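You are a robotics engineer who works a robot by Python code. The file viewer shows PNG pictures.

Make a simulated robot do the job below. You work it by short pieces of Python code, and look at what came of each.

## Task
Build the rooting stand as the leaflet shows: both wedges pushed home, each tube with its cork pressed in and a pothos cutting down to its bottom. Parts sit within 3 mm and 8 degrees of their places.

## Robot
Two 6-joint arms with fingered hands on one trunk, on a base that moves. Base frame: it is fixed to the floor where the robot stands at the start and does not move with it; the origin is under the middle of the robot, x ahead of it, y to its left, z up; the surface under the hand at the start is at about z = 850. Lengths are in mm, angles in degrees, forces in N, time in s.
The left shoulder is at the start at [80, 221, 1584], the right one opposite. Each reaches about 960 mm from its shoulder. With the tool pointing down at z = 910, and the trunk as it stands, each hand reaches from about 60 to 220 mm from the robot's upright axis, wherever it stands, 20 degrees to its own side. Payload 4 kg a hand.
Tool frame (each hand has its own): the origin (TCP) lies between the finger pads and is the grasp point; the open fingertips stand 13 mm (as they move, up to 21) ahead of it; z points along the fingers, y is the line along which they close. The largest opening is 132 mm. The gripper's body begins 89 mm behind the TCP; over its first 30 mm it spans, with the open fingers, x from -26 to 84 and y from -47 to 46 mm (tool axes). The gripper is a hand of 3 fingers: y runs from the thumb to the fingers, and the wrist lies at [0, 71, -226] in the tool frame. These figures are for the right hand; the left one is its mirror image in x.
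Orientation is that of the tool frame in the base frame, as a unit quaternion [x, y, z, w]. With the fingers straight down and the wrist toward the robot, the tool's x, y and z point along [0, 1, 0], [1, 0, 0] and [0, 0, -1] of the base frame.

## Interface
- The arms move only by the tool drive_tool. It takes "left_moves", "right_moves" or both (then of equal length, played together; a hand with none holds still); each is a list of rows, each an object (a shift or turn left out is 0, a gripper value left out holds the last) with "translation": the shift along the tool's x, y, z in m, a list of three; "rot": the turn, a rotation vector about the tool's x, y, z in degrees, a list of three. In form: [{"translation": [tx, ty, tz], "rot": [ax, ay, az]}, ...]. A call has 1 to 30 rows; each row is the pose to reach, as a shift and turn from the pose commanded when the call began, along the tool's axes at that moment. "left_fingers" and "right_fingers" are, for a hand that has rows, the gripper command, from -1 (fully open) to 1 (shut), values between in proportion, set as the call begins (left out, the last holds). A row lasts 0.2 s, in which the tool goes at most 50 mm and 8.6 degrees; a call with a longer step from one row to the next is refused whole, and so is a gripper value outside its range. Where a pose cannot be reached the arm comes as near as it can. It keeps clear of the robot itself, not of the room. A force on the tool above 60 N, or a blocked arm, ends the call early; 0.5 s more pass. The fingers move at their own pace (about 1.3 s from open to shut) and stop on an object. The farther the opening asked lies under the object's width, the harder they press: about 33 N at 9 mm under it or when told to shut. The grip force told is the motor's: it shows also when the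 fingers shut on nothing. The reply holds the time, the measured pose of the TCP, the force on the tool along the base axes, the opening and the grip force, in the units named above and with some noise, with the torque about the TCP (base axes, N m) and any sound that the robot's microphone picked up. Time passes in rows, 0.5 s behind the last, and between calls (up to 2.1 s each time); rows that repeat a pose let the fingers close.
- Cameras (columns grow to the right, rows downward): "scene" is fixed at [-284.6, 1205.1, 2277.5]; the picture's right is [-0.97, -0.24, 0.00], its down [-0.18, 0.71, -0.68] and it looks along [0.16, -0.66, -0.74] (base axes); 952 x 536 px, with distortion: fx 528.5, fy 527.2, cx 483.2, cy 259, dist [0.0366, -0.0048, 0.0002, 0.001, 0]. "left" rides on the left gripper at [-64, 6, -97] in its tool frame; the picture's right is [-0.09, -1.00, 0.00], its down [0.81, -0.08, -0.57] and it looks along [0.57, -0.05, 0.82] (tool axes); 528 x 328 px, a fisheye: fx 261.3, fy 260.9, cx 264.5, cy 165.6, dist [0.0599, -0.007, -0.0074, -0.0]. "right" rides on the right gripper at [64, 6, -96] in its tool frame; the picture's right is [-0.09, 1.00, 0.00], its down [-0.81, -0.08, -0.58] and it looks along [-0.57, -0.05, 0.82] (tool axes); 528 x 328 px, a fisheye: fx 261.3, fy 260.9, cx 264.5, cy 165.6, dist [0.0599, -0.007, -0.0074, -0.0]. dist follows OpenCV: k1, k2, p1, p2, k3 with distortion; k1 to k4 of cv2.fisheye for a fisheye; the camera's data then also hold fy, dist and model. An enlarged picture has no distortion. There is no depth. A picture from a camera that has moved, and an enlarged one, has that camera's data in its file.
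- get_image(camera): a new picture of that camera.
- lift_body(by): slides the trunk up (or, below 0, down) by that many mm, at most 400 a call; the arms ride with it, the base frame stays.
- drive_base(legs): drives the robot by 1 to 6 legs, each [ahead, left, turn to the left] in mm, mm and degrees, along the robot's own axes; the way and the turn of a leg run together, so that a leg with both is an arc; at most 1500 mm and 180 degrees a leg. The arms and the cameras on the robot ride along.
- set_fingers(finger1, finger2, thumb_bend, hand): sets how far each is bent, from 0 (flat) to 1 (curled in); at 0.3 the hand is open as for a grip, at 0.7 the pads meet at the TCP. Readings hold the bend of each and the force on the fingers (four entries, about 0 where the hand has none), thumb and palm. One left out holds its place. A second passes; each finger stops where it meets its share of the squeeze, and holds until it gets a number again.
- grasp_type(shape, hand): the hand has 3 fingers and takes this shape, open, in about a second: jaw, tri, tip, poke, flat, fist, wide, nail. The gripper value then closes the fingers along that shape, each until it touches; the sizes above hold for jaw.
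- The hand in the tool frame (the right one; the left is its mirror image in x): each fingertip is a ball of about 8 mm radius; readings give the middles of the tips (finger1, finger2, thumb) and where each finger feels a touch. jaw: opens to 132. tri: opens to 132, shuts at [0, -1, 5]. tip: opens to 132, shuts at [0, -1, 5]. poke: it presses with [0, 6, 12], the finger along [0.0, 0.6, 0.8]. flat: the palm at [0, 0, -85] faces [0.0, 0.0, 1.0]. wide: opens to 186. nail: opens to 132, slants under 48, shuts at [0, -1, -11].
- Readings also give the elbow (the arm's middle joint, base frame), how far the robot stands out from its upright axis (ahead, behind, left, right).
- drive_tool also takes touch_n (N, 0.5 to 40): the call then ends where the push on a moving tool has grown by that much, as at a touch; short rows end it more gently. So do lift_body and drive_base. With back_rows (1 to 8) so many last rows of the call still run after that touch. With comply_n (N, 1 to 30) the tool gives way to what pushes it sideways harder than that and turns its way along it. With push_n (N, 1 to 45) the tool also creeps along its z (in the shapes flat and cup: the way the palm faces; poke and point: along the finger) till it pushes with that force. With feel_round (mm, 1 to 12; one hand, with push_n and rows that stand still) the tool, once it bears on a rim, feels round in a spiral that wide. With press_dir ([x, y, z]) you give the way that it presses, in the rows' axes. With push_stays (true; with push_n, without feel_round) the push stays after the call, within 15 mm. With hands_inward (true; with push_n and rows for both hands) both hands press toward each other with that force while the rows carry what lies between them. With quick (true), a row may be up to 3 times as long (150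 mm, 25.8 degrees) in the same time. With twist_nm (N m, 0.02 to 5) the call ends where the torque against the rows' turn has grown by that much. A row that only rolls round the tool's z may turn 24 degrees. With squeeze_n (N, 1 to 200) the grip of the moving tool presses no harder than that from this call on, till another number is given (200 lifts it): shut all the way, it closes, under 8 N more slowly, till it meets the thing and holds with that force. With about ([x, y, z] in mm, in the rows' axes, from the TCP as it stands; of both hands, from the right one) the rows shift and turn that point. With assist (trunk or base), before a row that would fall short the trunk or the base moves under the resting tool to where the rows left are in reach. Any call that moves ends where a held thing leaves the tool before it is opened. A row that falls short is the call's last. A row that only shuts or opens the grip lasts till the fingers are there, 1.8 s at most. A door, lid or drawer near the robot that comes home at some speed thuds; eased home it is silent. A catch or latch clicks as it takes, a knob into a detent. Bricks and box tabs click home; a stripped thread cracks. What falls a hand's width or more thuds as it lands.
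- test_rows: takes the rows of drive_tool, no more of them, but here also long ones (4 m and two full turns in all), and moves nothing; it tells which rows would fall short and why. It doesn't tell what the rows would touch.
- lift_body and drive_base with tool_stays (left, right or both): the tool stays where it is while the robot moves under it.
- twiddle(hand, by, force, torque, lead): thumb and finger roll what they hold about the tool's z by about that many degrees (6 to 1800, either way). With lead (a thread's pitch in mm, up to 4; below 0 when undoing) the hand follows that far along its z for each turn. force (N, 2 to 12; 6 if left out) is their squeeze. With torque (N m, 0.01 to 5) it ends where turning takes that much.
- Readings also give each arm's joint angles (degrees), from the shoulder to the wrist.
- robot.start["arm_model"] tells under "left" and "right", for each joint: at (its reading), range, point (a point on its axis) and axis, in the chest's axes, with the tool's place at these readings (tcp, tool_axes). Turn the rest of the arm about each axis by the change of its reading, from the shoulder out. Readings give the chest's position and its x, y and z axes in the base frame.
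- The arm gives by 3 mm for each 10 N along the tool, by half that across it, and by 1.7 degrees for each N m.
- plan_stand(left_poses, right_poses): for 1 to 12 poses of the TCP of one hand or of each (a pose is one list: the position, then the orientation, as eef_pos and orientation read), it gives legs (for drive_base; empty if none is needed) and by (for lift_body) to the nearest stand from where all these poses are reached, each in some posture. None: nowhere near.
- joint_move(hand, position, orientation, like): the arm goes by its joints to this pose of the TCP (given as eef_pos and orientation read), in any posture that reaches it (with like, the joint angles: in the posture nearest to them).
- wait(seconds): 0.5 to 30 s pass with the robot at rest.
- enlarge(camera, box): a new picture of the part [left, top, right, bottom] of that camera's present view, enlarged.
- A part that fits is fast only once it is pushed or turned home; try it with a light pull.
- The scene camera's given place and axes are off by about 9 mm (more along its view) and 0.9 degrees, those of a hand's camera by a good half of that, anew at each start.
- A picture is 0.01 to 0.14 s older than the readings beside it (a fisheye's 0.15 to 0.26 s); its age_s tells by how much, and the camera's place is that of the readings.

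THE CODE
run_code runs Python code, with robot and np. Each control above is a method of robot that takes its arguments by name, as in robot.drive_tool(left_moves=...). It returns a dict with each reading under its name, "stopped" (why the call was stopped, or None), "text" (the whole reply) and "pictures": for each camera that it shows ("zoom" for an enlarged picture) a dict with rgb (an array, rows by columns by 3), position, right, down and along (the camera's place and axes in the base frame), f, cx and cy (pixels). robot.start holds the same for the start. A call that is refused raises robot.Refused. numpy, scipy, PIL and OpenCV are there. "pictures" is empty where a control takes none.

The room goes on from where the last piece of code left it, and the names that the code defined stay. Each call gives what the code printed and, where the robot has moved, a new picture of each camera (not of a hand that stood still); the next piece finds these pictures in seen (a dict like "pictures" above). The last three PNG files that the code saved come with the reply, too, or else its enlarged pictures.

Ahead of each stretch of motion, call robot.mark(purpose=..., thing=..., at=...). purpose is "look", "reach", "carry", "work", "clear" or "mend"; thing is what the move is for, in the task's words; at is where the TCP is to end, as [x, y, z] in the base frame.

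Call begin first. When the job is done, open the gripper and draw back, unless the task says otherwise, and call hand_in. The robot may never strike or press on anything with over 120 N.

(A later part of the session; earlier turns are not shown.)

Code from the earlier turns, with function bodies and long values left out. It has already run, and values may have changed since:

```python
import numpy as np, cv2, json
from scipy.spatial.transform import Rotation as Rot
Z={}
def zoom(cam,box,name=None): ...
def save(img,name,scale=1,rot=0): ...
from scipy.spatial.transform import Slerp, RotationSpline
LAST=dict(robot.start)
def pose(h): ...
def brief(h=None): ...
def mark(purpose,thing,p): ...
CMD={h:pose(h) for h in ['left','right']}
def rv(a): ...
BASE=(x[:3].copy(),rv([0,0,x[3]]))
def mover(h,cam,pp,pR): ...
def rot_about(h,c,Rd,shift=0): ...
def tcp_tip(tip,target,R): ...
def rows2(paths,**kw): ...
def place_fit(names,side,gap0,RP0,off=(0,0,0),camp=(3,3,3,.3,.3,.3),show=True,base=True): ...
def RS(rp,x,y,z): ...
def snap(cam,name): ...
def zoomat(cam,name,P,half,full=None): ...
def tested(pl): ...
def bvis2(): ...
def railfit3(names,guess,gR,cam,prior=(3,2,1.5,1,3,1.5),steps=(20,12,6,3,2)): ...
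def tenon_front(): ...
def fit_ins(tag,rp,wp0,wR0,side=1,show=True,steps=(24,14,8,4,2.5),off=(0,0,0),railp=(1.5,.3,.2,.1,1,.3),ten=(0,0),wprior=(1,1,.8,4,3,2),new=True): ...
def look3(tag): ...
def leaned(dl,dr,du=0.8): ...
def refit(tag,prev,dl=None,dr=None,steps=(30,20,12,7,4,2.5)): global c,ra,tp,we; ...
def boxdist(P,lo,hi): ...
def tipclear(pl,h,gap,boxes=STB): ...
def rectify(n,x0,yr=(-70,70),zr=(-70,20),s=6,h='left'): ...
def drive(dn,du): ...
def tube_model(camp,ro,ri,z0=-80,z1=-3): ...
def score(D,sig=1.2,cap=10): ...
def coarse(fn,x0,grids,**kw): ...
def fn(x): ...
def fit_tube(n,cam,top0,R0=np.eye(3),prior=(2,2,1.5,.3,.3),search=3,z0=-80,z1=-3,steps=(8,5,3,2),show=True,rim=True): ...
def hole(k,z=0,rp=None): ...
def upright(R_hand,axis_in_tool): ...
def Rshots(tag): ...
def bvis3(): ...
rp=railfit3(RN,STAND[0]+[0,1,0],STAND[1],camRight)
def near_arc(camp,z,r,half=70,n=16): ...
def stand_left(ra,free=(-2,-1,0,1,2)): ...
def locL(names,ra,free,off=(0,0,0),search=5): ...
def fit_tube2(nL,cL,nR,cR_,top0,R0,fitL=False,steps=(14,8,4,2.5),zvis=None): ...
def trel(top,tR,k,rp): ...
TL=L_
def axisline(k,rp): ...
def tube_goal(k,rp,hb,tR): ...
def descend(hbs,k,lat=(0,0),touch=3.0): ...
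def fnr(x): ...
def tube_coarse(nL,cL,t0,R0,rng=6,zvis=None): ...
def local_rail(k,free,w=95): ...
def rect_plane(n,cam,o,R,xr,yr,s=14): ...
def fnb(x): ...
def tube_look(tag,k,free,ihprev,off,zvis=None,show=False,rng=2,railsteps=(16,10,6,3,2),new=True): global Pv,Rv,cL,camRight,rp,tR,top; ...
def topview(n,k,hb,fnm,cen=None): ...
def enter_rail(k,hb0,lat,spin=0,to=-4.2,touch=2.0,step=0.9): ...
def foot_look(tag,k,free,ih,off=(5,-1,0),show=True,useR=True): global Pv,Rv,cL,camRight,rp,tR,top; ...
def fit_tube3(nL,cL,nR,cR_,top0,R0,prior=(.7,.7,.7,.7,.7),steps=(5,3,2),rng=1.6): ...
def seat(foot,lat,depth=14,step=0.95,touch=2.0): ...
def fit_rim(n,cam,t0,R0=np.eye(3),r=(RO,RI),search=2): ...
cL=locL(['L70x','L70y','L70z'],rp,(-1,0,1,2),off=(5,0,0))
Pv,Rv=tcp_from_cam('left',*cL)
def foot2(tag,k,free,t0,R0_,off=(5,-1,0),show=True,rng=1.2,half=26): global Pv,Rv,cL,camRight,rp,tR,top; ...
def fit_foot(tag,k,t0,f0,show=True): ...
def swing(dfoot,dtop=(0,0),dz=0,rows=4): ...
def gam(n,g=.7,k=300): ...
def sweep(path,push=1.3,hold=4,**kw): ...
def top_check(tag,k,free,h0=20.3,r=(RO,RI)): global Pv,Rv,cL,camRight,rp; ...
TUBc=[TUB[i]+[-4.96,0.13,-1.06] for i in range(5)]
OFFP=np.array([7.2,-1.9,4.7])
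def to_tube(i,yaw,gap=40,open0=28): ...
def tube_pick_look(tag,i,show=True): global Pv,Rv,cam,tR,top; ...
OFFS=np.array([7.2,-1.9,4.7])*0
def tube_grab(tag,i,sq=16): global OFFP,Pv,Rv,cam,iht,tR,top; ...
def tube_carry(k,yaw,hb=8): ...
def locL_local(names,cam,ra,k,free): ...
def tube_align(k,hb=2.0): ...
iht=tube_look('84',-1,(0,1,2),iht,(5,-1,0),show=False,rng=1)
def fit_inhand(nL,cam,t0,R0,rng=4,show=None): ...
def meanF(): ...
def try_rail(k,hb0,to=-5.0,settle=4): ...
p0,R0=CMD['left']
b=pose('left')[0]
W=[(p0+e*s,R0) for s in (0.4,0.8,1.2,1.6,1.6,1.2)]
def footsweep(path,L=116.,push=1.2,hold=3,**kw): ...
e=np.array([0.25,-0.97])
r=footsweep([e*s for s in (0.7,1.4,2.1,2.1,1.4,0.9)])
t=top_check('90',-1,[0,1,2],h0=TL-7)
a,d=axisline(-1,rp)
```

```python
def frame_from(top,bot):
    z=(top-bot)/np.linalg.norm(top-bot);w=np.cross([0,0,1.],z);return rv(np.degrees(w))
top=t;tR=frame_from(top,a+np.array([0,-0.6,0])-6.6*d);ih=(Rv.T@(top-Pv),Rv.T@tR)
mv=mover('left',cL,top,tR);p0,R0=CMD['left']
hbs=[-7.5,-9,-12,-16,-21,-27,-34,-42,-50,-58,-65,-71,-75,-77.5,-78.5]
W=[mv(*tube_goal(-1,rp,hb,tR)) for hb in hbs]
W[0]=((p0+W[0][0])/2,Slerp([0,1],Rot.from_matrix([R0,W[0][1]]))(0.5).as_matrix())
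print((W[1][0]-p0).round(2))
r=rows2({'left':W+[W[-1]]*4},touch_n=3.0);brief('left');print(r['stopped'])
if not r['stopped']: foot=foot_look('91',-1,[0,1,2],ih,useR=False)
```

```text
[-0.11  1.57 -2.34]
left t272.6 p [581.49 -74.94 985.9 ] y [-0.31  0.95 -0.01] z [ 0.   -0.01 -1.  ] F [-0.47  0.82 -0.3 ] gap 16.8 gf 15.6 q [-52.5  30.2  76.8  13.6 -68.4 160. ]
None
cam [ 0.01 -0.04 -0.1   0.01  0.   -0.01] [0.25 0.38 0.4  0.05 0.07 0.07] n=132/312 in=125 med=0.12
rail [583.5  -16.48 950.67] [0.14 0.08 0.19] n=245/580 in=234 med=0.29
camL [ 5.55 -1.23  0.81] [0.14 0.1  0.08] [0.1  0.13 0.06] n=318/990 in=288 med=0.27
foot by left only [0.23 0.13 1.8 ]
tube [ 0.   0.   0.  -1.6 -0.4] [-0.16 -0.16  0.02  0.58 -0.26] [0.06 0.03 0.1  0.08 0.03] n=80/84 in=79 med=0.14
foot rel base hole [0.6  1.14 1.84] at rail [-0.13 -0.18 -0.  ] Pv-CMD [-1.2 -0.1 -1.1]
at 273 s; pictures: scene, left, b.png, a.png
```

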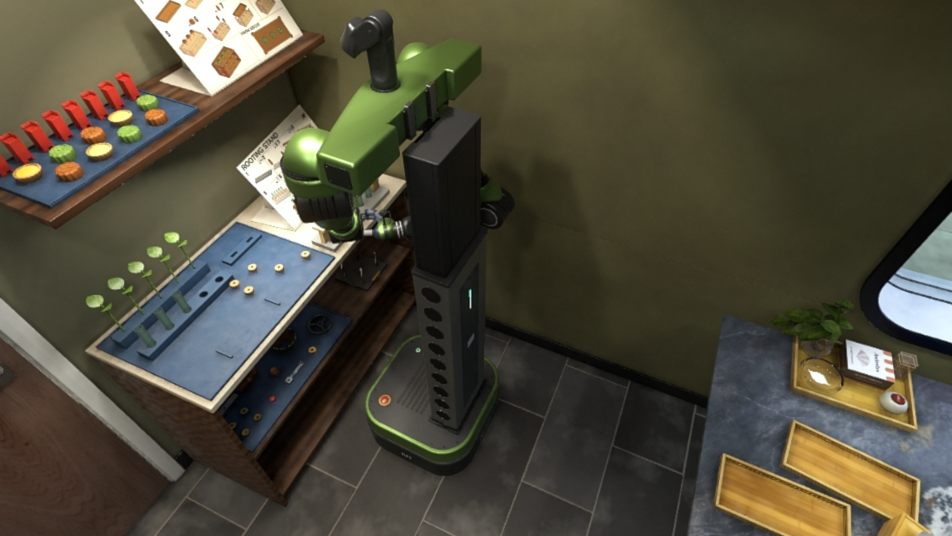

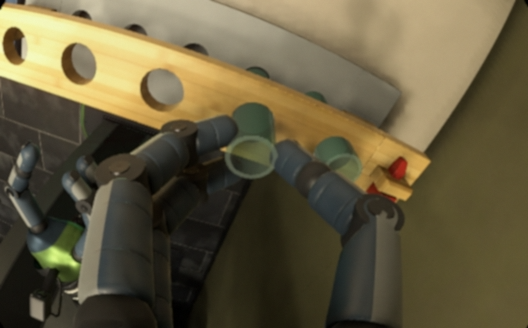

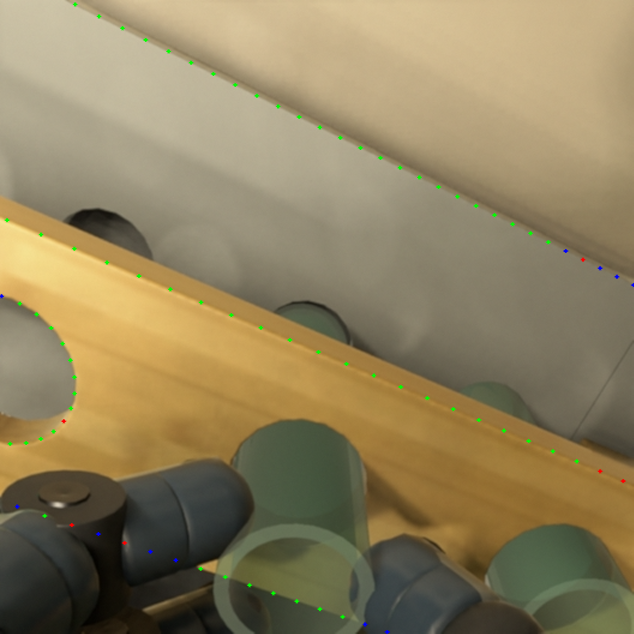

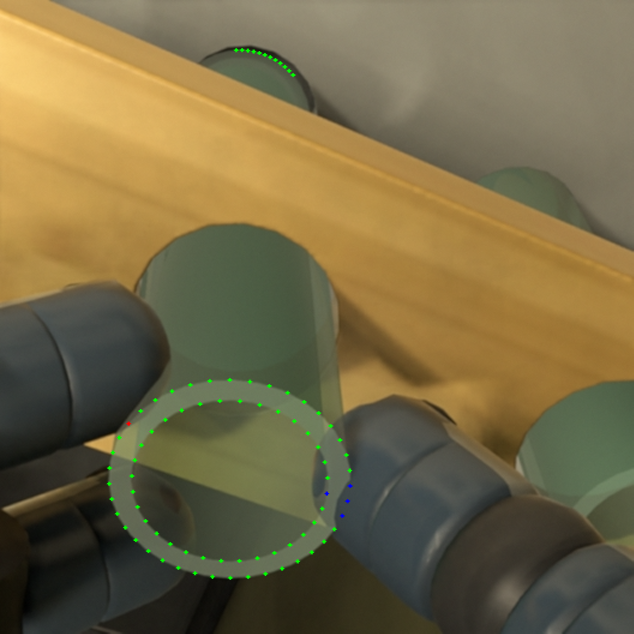

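```python
def lower_in(foot,corr_,to=-14.5,step=0.95,touch=1.8):
    p0,R0=CMD['left'];hr=max(20,p0[2]-rp[0][2]);f=np.array([corr_[0],corr_[1],0.]);w=np.degrees(np.cross([0,0,-1.],f)/80.)
    pc=p0-f*hr/80.;Rc=rv(w)@R0;n=int(np.ceil((foot[2]-to)/step))
    W=[(pc,Rc),(pc+[0,0,-.4],Rc)]+[(pc+[0,0,-.4-step*i],Rc) for i in range(1,n+1)]
    b=pose('left')[0];r=rows2({'left':W},touch_n=touch);brief('left');d=pose('left')[0]-b
    if r['stopped']: CMD['left']=(pc+[0,0,d[2]],Rc)
    print(r['stopped'],'went',d.round(2),'foot z',round(foot[2]+d[2],1));return foot[2]+d[2]
fz=lower_in(foot,(-0.3,-0.9))
zoomat('left','L92f',RS(BASE,10,-56.15,0),24)
```

```text
left t277.0 p [582.94 -74.55 971.  ] y [-0.31  0.95 -0.02] z [-0.   -0.03 -1.  ] F [ 0.06 -0.29  2.4 ] gap 16.6 gf 16.2 q [-52.2  29.6  74.8  14.6 -65.6 159.1]
None went [  1.45   0.39 -14.9 ] foot z -13.1
at 277 s; pictures: scene, left, 745_zoom.png
```

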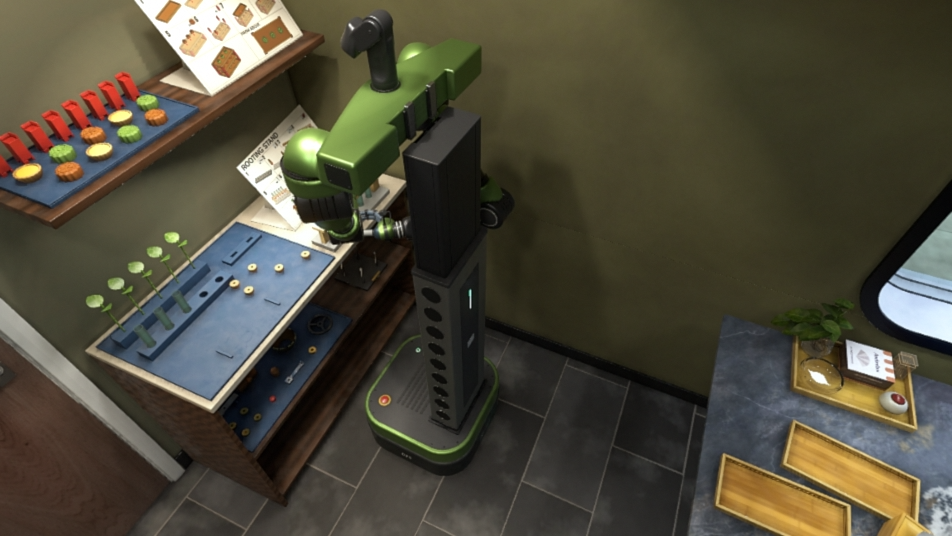

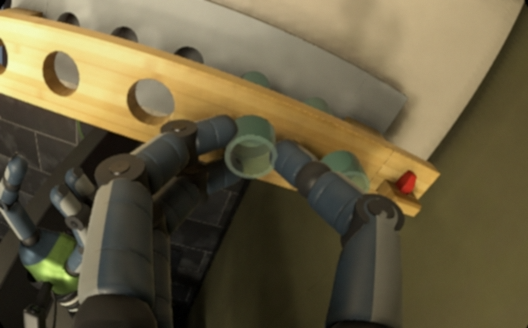

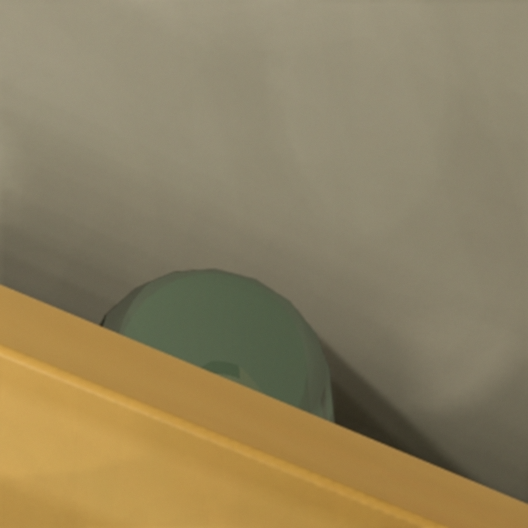

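```python
t=top_check('93',-1,[0,1,2]);print(TUBc,OFFP,OFFS)
```

```text
cam [-0.02  0.02 -0.04 -0.   -0.01 -0.  ] [0.25 0.38 0.39 0.05 0.07 0.07] n=133/312 in=127 med=0.12
rail [583.54 -16.46 950.65] [0.13 0.05 0.17] n=242/580 in=223 med=0.32
camL [ 5.33 -0.87 -0.05] [0.1  0.27 0.01] [0.08 0.11 0.06] n=291/990 in=265 med=0.22
rim n=68/72 in=66 med=0.15
top rel rail hole [ 0.29 -0.48 19.72] foot z -14.3 in tool [-2.2  1.  -2.7] Pv-CMD [-0.7 -0.5  0.1]
[array([769.69, 465.12, 969.95]), array([767.16, 535.4 , 969.98]), array([764.4 , 605.72, 969.96]), array([762.1 , 675.78, 969.93]), array([759.55, 745.95, 969.91])] [ 7.94 -1.74  4.03] [ 0. -0.  0.]
at 277 s; pictures: a.png
```

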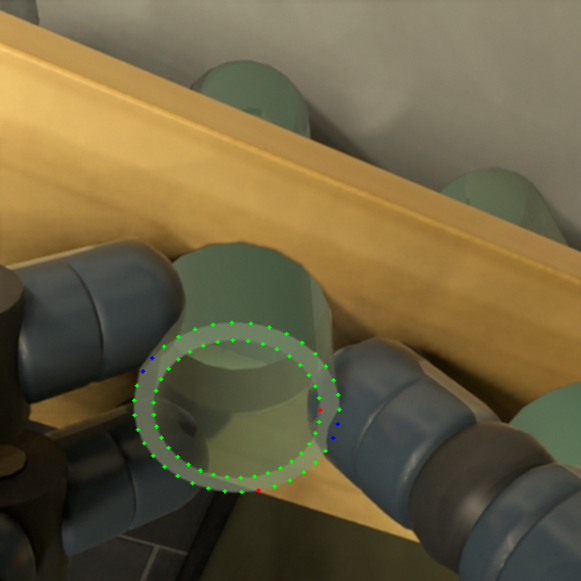

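```python
mark('clear','tube 2',CMD['left'][0]+[0,0,34])
r=to_tube(2,115);tube_pick_look('94',2)
```

```text
first rows [[0.0, 0.0, 16.1], [4.3, 22.1, 35.9], [12.4, 62.8, 39.3]] last [[-33.7, -93.3, 39.5], [-19.5, -54.2, 37.0], [-5.4, -15.2, 33.9], [-0.7, -2.0, 11.1], [0.0, 0.0, 0.0]]
left t284.3 p [767.4  601.75 972.9 ] y [-0.42  0.91 -0.01] z [ 0.   -0.01 -1.  ] F [-0.53  0.1  -0.2 ] gap 41.1 gf 0.1 q [ 23.6  31.   73.3  41.3 -99.8 100.4]
tube top [765.48 603.09 972.08] axis [0. 0. 1.] [0.05 0.03 0.09 0.06 0.09] n=100/100 in=100 med=0.08
in tool [-1.   -0.38 -0.76] CMD-Pv [ 8.1 -1.1  3.9]
at 284 s; pictures: scene, left, a.png
```

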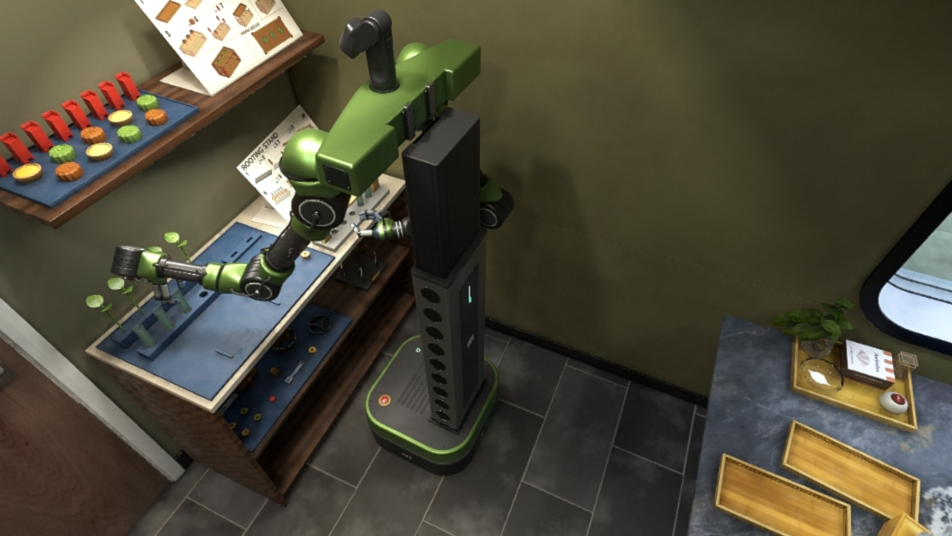

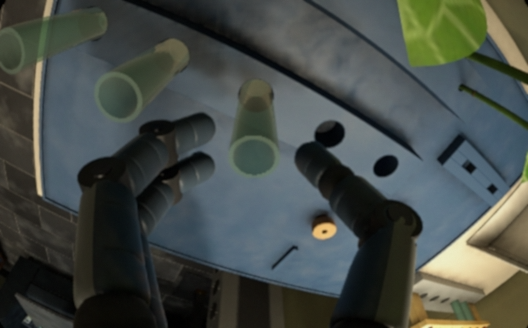

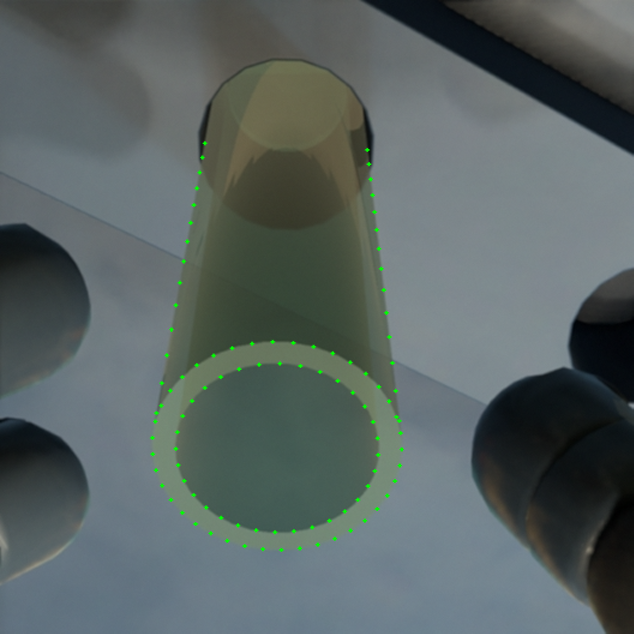

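```python
ok=tube_grab('95',2);print(ok)
if ok:
    iht=(iht[0],np.array([[1,0,0],[0,-1,0],[0,0,-1.]]))
    print(iht[1][:,2])
    r=tube_carry(0,108)
```

```text
left t286.1 p [768.79 599.89 970.6 ] y [-0.42  0.91 -0.01] z [ 0.   -0.01 -1.  ] F [0.16 0.75 0.  ] gap 19.6 gf 15.8 q [ 23.3  31.   73.1  41.2 -99.5 100.4]
[[-12.7, 16.7, 4.5], [12.2, 13.5, 6.0], [-1.0, -17.0, 2.2]] [7.8, 6.2, 0.0, 0.0, 12.6, 0.0]
tube top [766.68 601.88 970.93] axis [ 0.01 -0.01  1.  ] [0.06 0.03 0.1  0.06 0.1 ] n=92/100 in=88 med=0.11
in tool [-1.9   0.94 -2.28] [-0.01 -0.02 -1.  ]
True
[ 0.  0. -1.]
first rows [[0.0, 0.0, 16.2], [-0.7, -1.7, 51.4], [-14.5, -34.6, 69.1]] last [[54.7, 100.2, 20.0], [40.6, 60.8, 20.1], [17.5, 25.8, 17.7], [2.1, 4.1, 10.4], [0.0, 0.0, 0.0]]
left t291.6 p [ 579.22  -17.66 1073.6 ] y [-0.32  0.95 -0.01] z [ 0.01 -0.01 -1.  ] F [ 0.33 -0.65 -0.3 ] gap 18.3 gf 16.5 q [-49.   27.9  96.1  14.3 -85.6 161.2]
at 292 s; pictures: scene, left, 760_zoom.png
```

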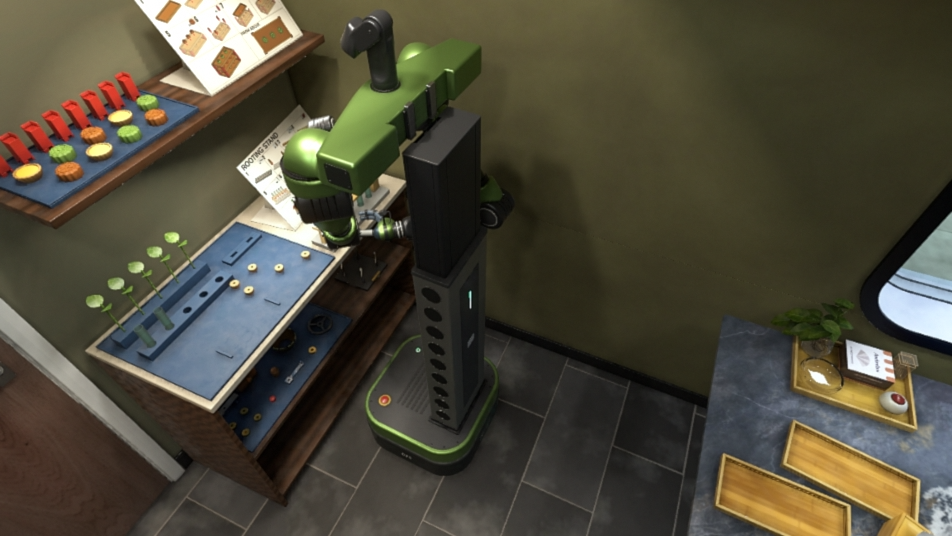

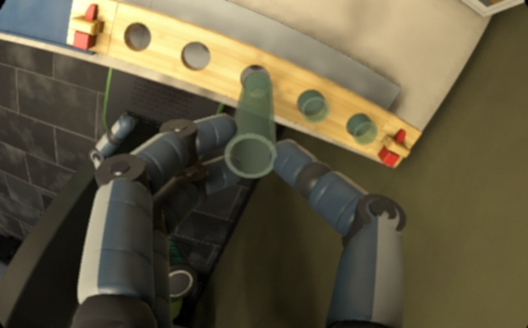

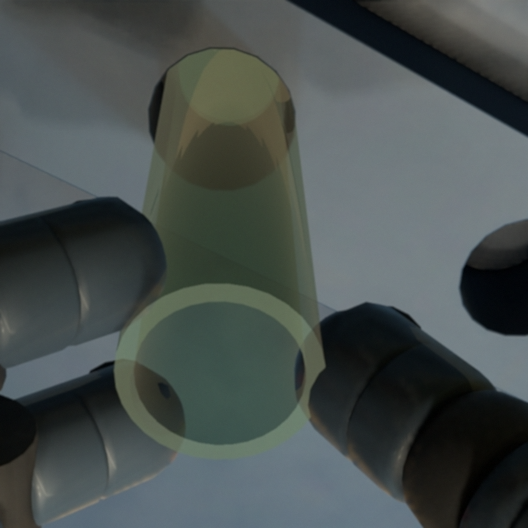

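```python
ih=tube_look('96',0,[1,2],iht,(5,-1,1),show=True,rng=3)
```

```text
cam [ 0.06  0.15 -0.03 -0.02  0.   -0.01] [0.25 0.38 0.4  0.06 0.07 0.07] n=134/312 in=126 med=0.13
rail [583.59 -16.49 950.61] [0.13 0.08 0.18] n=245/580 in=232 med=0.28
camL [ 4.41 -1.92  0.92] [0.13 0.3  0.06] [0.19 0.24 0.13] n=365/906 in=359 med=0.33
 local [ 0.1   0.22  0.02 -0.    0.02  0.11] n=178/344 in=175 med=0.29
tube [-0.29 -0.12 -0.31 -0.12  0.06 -0.01] [0.03 0.02 0.04 0.02 0.03 0.04] n=147/208 in=137 med=0.19 L 116.15216038649162
bottom rel rail hole [-1.98 -3.5   8.06] top [ -0.88  -0.18 124.17] base hole rel rail hole [  0.39  -0.35 -82.2 ]
Pv-CMD [-0.9 -0.6  0.3] in tool [-2.21  1.24 -1.97] [-0.02  0.01 -1.  ]
at 292 s; pictures: b.png, a.png, c.png
```

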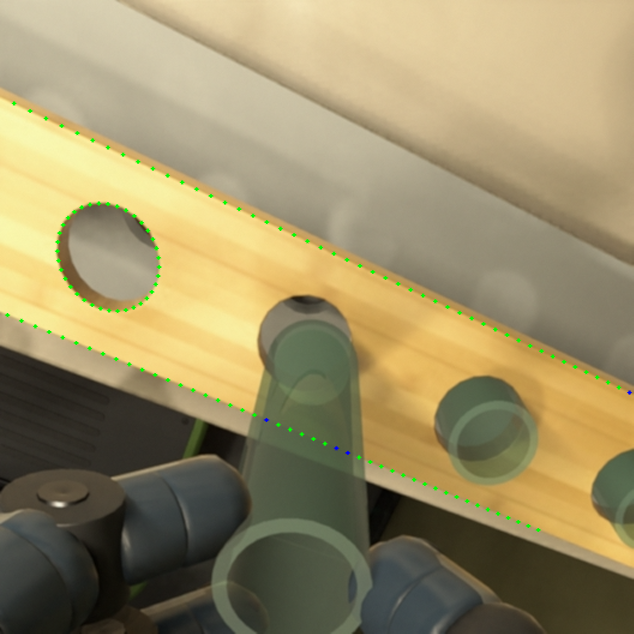

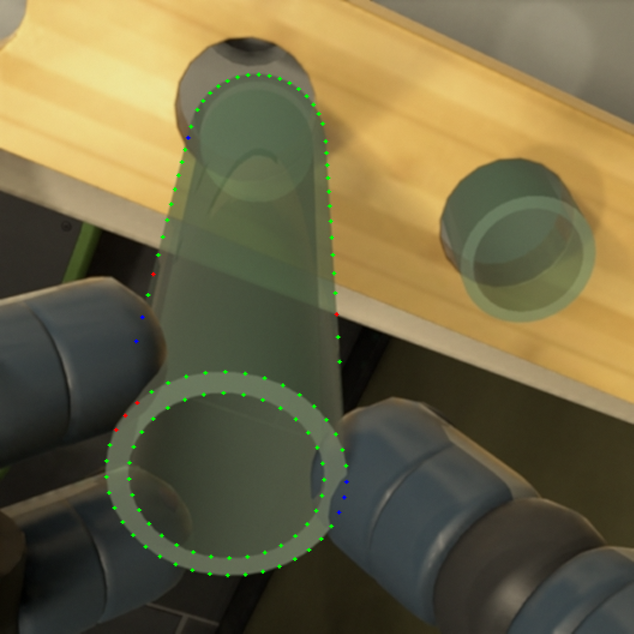

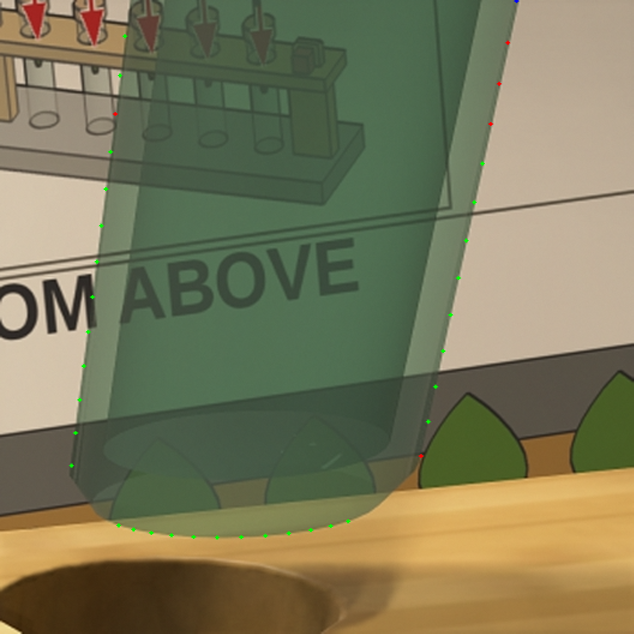

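```python
r=tube_align(0);ih=tube_look('97',0,[1,2],ih,(5,-1,1),show=True,rng=3)
```

```text
move [ 0.32  0.74 -6.08]
cam [ 0.05  0.11 -0.07 -0.01 -0.   -0.01] [0.25 0.38 0.4  0.05 0.07 0.07] n=135/312 in=128 med=0.14
rail [583.61 -16.47 950.59] [0.12 0.09 0.17] n=247/580 in=234 med=0.29
camL [ 4.85 -2.22  0.85] [0.1  0.38 0.06] [0.18 0.23 0.12] n=361/906 in=348 med=0.31
 local [ 0.12  0.22  0.02 -0.    0.02  0.09] n=187/344 in=182 med=0.29
tube [0.08 0.11 0.52 0.09 0.08 0.06] [0.03 0.02 0.05 0.02 0.03 0.05] n=141/208 in=133 med=0.36 L 116.22265335201465
bottom rel rail hole [-1.24  3.16  0.47] top [ -0.43   0.49 116.59] base hole rel rail hole [  0.38  -0.34 -82.17]
Pv-CMD [-0.9  0.3 -0.8] in tool [-2.    0.37 -1.5 ] [-0.02 -0.01 -1.  ]
at 294 s; pictures: scene, left, b.png, a.png, c.png
```

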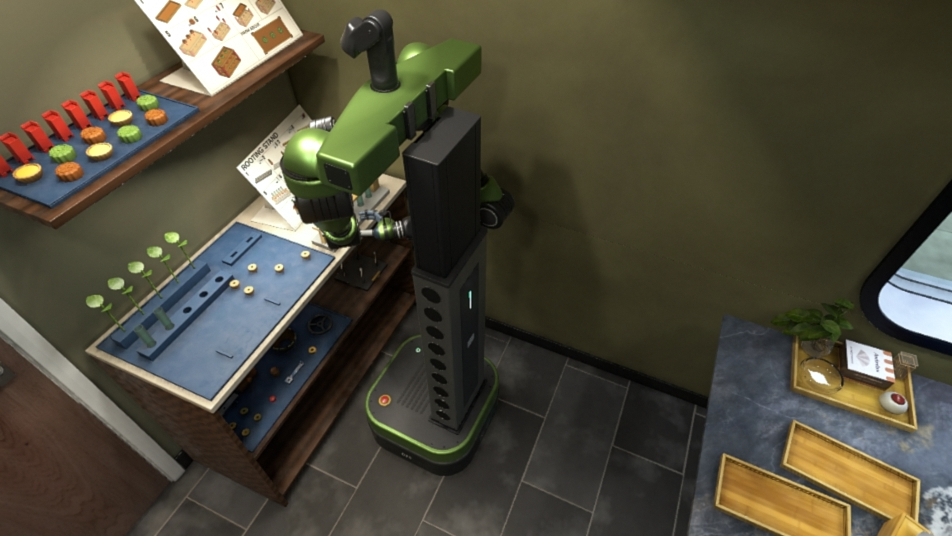

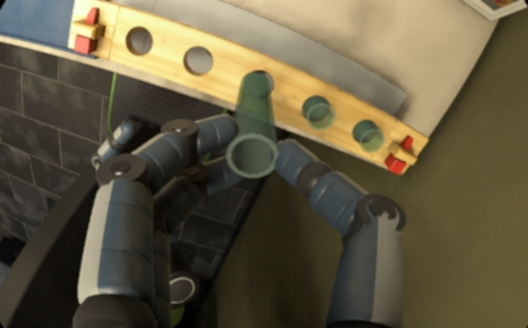

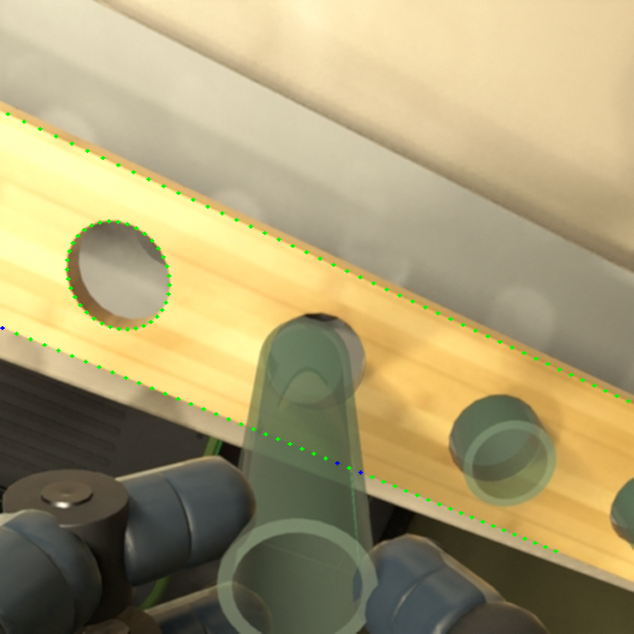

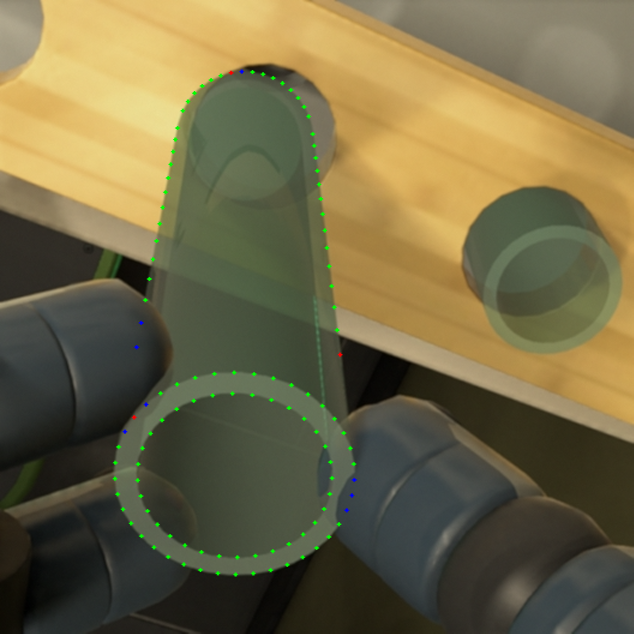

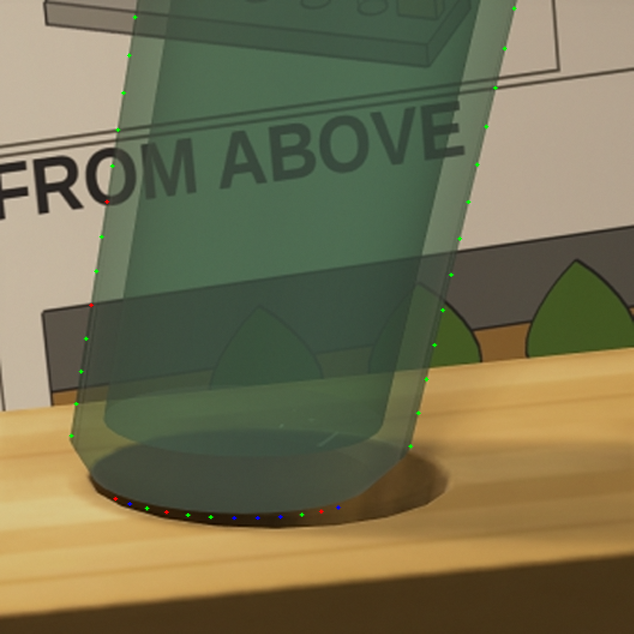

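```python
print(LAST['left_fingertips'],LAST['left_finger forces'])
mv,ok=try_rail(0,0.8,to=-6.0);print(ok);brief('left')
zoomat('right','R98',hole(0,0,rp),24);Z['L98']=zoom('left',[230,60,290,120])
```

```text
[[-12.3, 15.6, 4.6], [12.1, 12.0, 3.5], [-0.3, -17.3, 3.2]] [8.4, 6.3, 0.0, 0.1, 12.8, 0.0]
dF [-0.06  0.01 -0.25] [[-12.3, 15.6, 4.6], [12.1, 12.0, 3.5], [-0.3, -17.3, 3.2]]
True
left t296.5 p [ 580.55  -18.21 1060.8 ] y [-0.31  0.95 -0.01] z [ 0.03 -0.01 -1.  ] F [-0.96  1.23 -0.6 ] gap 18.5 gf 16.3 q [-49.2  26.7  95.6  13.8 -83.5 160.1]
at 297 s; pictures: scene, left, 786_zoom.png, 787_zoom.png
```

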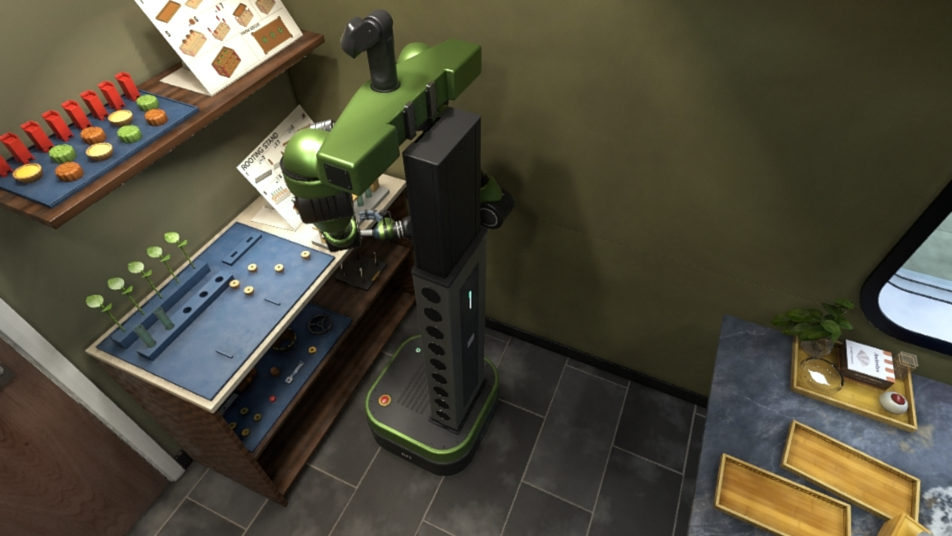

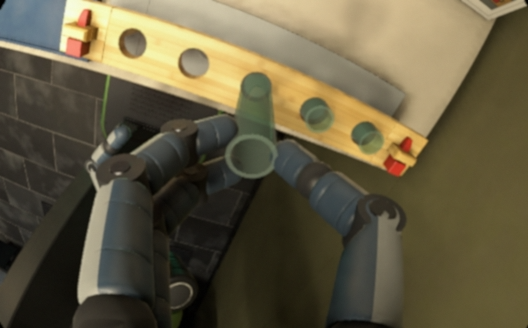

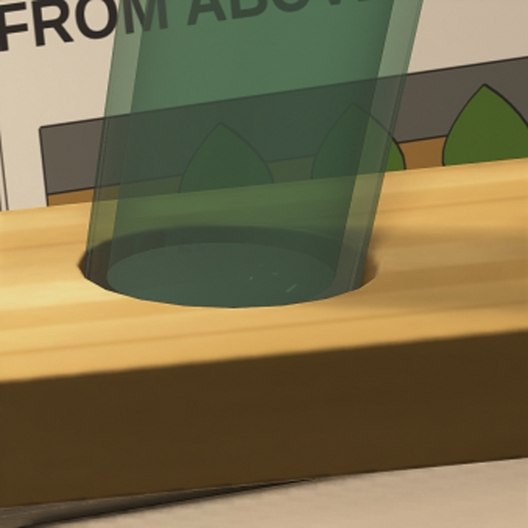

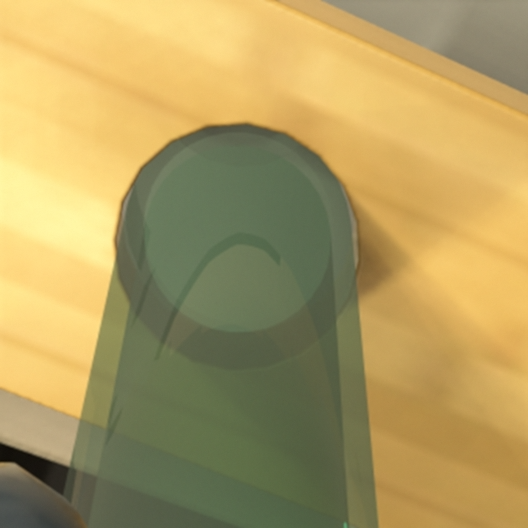

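```python
def down_axis(k,mv,first=-7.0):
    hbs=[first,-9,-12,-16,-21,-27,-34,-42,-50,-58,-65,-71,-75,-77.5,-78.3]
    W=[mv(*tube_goal(k,rp,hb,tR)) for hb in hbs];mark('carry','tube',hole(k,21,rp))
    r=rows2({'left':W+[W[-1]]*4},touch_n=3.0);brief('left');print(r['stopped']);return not r['stopped']
if down_axis(0,mv): foot=foot_look('99',0,[1,2],ih,useR=False)
```

```text
left t301.1 p [580.69 -18.89 988.6 ] y [-0.31  0.95 -0.01] z [ 0.03 -0.01 -1.  ] F [ 0.08 -0.39  0.4 ] gap 18.0 gf 15.9 q [-49.2  23.   88.6  14.3 -73.2 157.5]
None
cam [-0.03  0.09  0.07  0.    0.01 -0.01] [0.25 0.38 0.4  0.05 0.07 0.07] n=134/312 in=127 med=0.13
rail [583.61 -16.46 950.6 ] [0.13 0.09 0.16] n=246/580 in=236 med=0.25
camL [ 4.48 -1.24  0.93] [0.02 0.13 0.05] [0.1  0.12 0.07] n=308/906 in=278 med=0.35
foot by left only [-0.26  0.17  3.22]
tube [ 0.   0.   0.  -1.6 -0.6] [ 0.03  0.46  0.49 -0.12 -0.35] [0.06 0.03 0.1  0.08 0.03] n=80/84 in=77 med=0.13
foot rel base hole [0.47 0.38 3.7 ] at rail [0.11 0.09 0.  ] Pv-CMD [-1.  -0.2 -1.5]
at 301 s; pictures: scene, left, b.png, a.png
```

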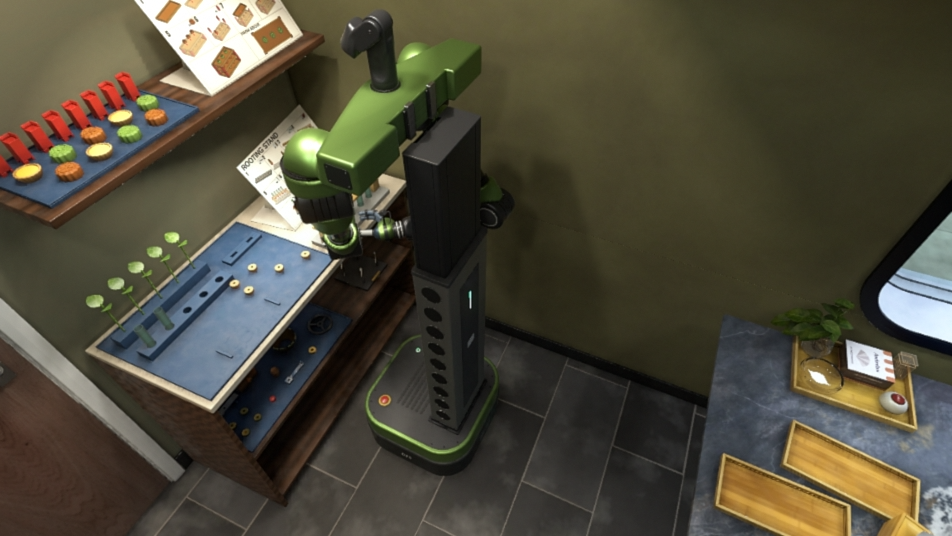

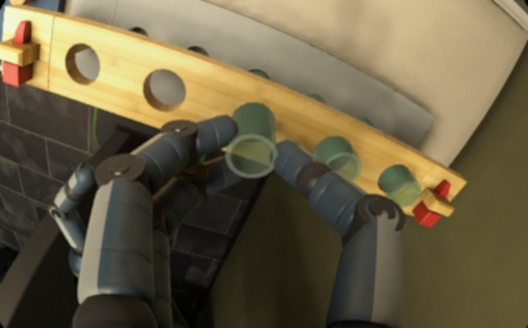

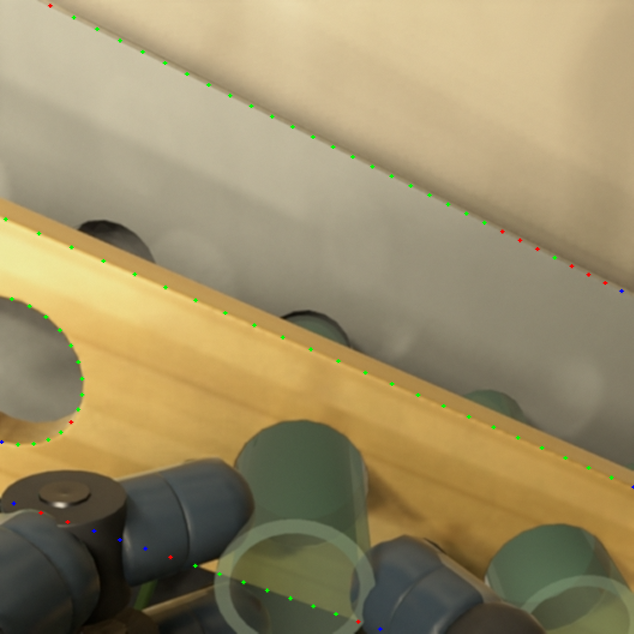

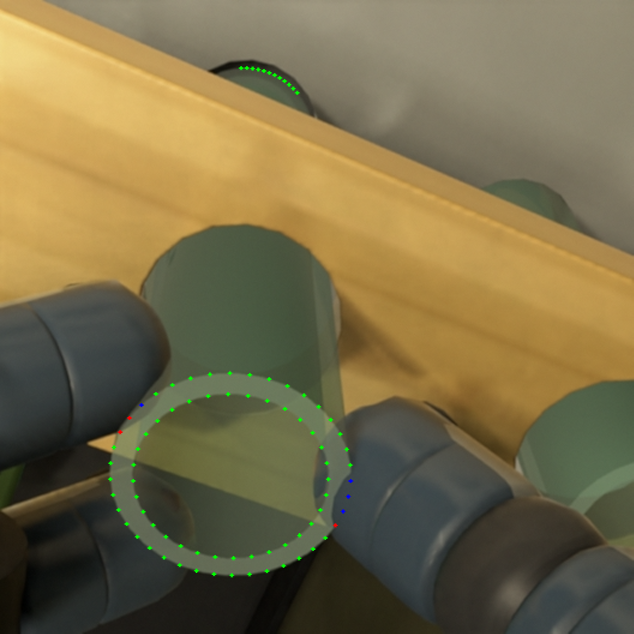

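```python
fz=lower_in(foot,(-0.15,-0.2));t=top_check('100',0,[1,2],h0=34.2+fz)
```

```text
>> ["stopped in row 14 (left hand): the force on the tool changed by as much as was asked; the commanded pose now lies on the row's line, as far along as the tool got"]
left t304.5 p [580.04 -18.21 979.3 ] y [-0.31  0.95 -0.02] z [ 0.03 -0.01 -1.  ] F [-0.47 -0.2   0.6 ] gap 18.1 gf 16.0 q [-49.1  22.4  88.   14.6 -71.6 157.1]
stopped in row 14 (left hand): the force on the tool changed by as much as was asked; the commanded pose now lies on the row's line, as far along as the tool got went [-0.65  0.69 -9.3 ] foot z -5.6
cam [-0.17  0.12 -0.1  -0.01 -0.01 -0.01] [0.25 0.38 0.4  0.06 0.07 0.07] n=132/312 in=127 med=0.11
rail [583.69 -16.46 950.54] [0.12 0.08 0.14] n=245/580 in=234 med=0.25
camL [ 5.22 -0.4   0.15] [0.07 0.22 0.11] [0.09 0.11 0.06] n=292/906 in=270 med=0.30
rim n=68/72 in=65 med=0.19
top rel rail hole [-0.42  0.56 29.08] foot z -4.9 in tool [-2.1  0.8 -2. ] Pv-CMD [-1.1  0.2 -0.8]
at 304 s; pictures: scene, left, a.png
```

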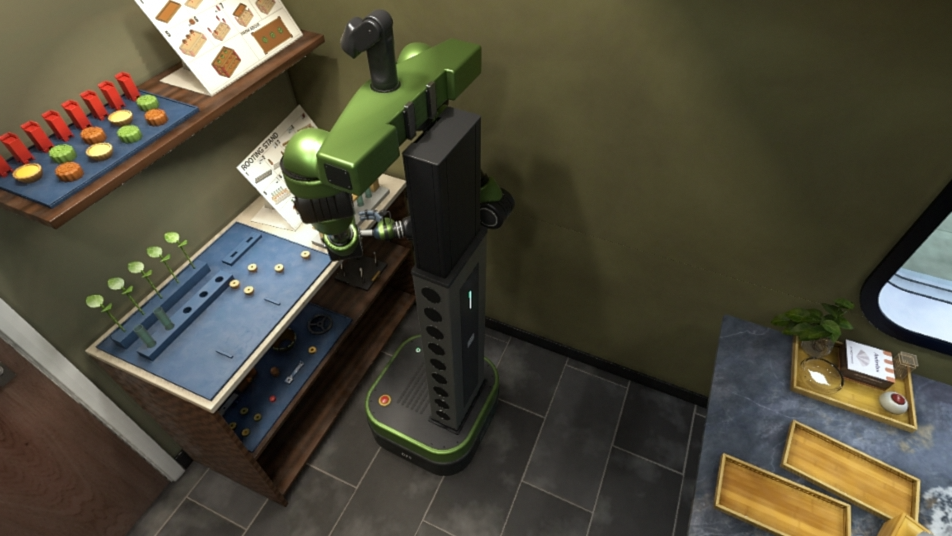

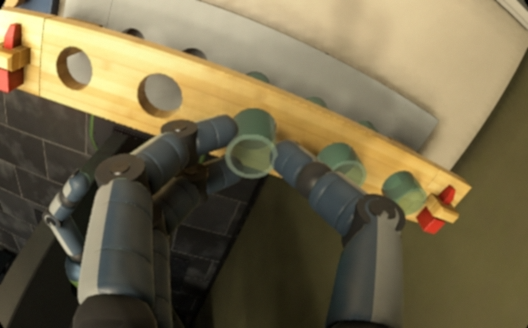

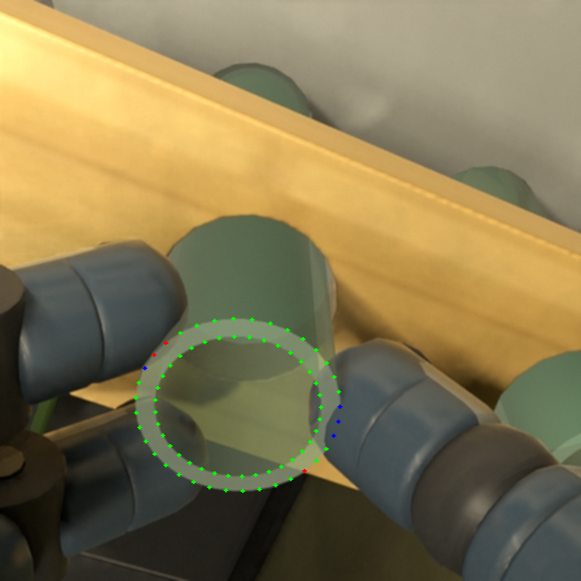

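```python
zoomat('left','L101f',RS(BASE,10,0,0),22);save(gam('L101f'),'a.png',1.3)
zoomat('right','R101',RS(BASE,0,0,6),30);save(gam('R101'),'b.png',1.0)
```

```text
at 304 s; pictures: a.png, b.png
```

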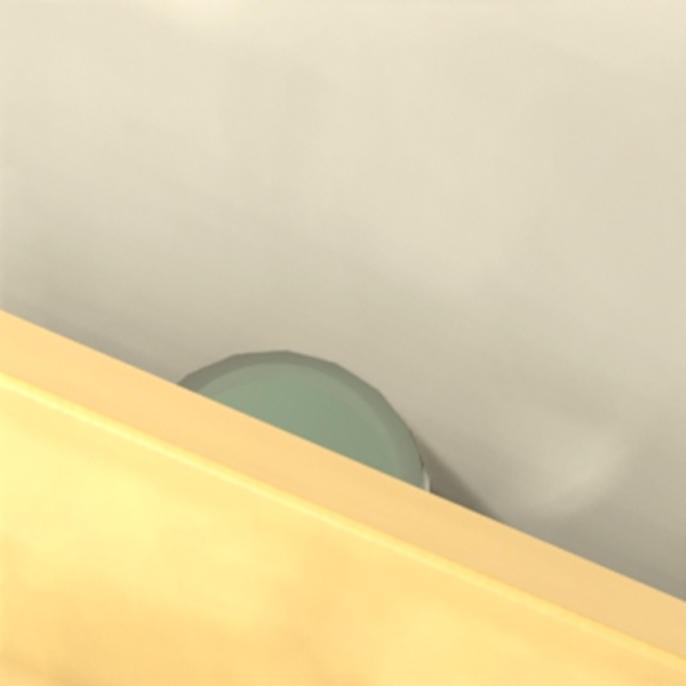

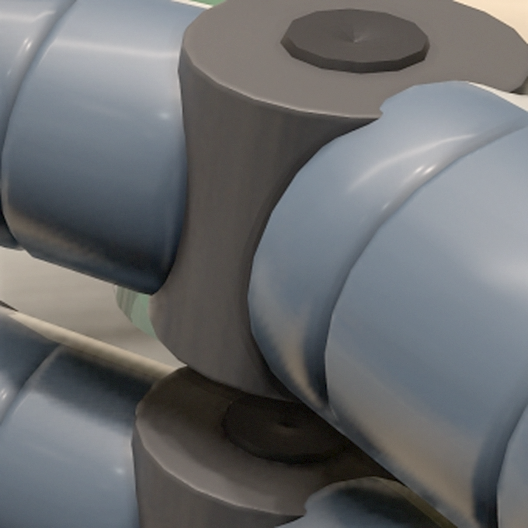

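```python
r=sweep([(-0.5,-0.35),(-1.0,-0.7),(-1.4,-1.0),(-1.0,-1.3),(-1.3,-0.5),(-0.7,-0.5)],push=1.3,hold=4)
```

```text
left t306.6 p [579.93 -18.13 979.1 ] y [-0.31  0.95 -0.03] z [ 0.02 -0.02 -1.  ] F [-1.2   0.37  1.1 ] gap 18.1 gf 15.6 q [-48.9  22.3  88.   15.3 -71.5 157. ]
sank 0.2
at 307 s; pictures: scene
```

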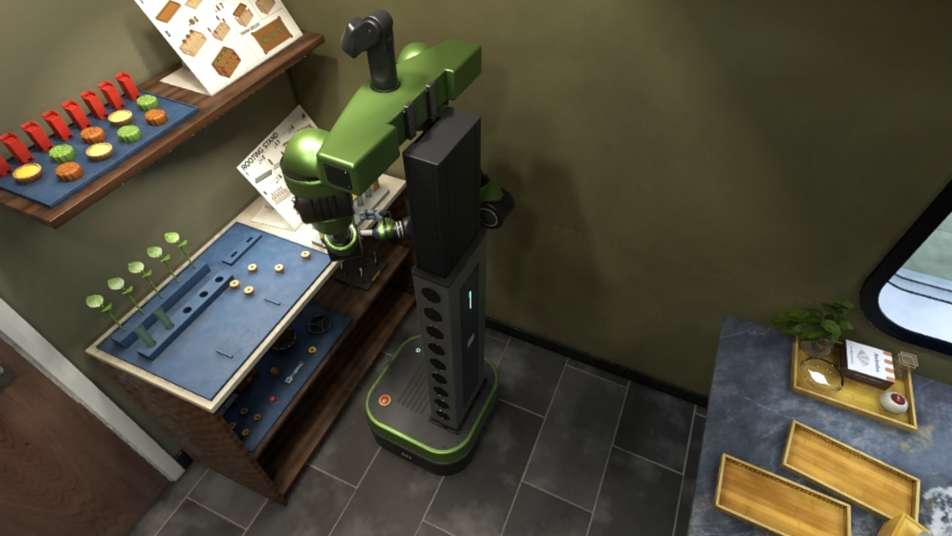

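```python
zoomat('left','L102f',RS(BASE,10,0,0),22)
def enh(n,lo=60,hi=190):
    return np.clip((Z[n]['rgb'].astype(float)-lo)/(hi-lo)*255,0,255).astype(np.uint8)
save(np.hstack([enh('L101f',70,170)[200:420,100:400],enh('L102f',70,170)[200:420,100:400]]),'a.png',2)
t=top_check('102',0,[1,2],h0=29)
save(np.hstack([enh('L101f',70,170)[200:420,100:400],enh('L102f',70,170)[200:420,100:400]]),'b.png',2)
```

```text
cam [ 0.01  0.06  0.09  0.   -0.01  0.01] [0.25 0.38 0.39 0.05 0.07 0.07] n=133/312 in=128 med=0.12
rail [583.55 -16.32 950.61] [0.12 0.08 0.16] n=244/580 in=236 med=0.26
camL [ 5.   -1.17  0.37] [0.11 0.2  0.13] [0.09 0.11 0.06] n=296/906 in=266 med=0.33
rim n=68/72 in=67 med=0.25
top rel rail hole [-0.69  0.49 28.97] foot z -5.0 in tool [-2.   0.8 -1.9] Pv-CMD [-1.6  0.1 -0.6]
at 307 s; pictures: a.png, b.png
```

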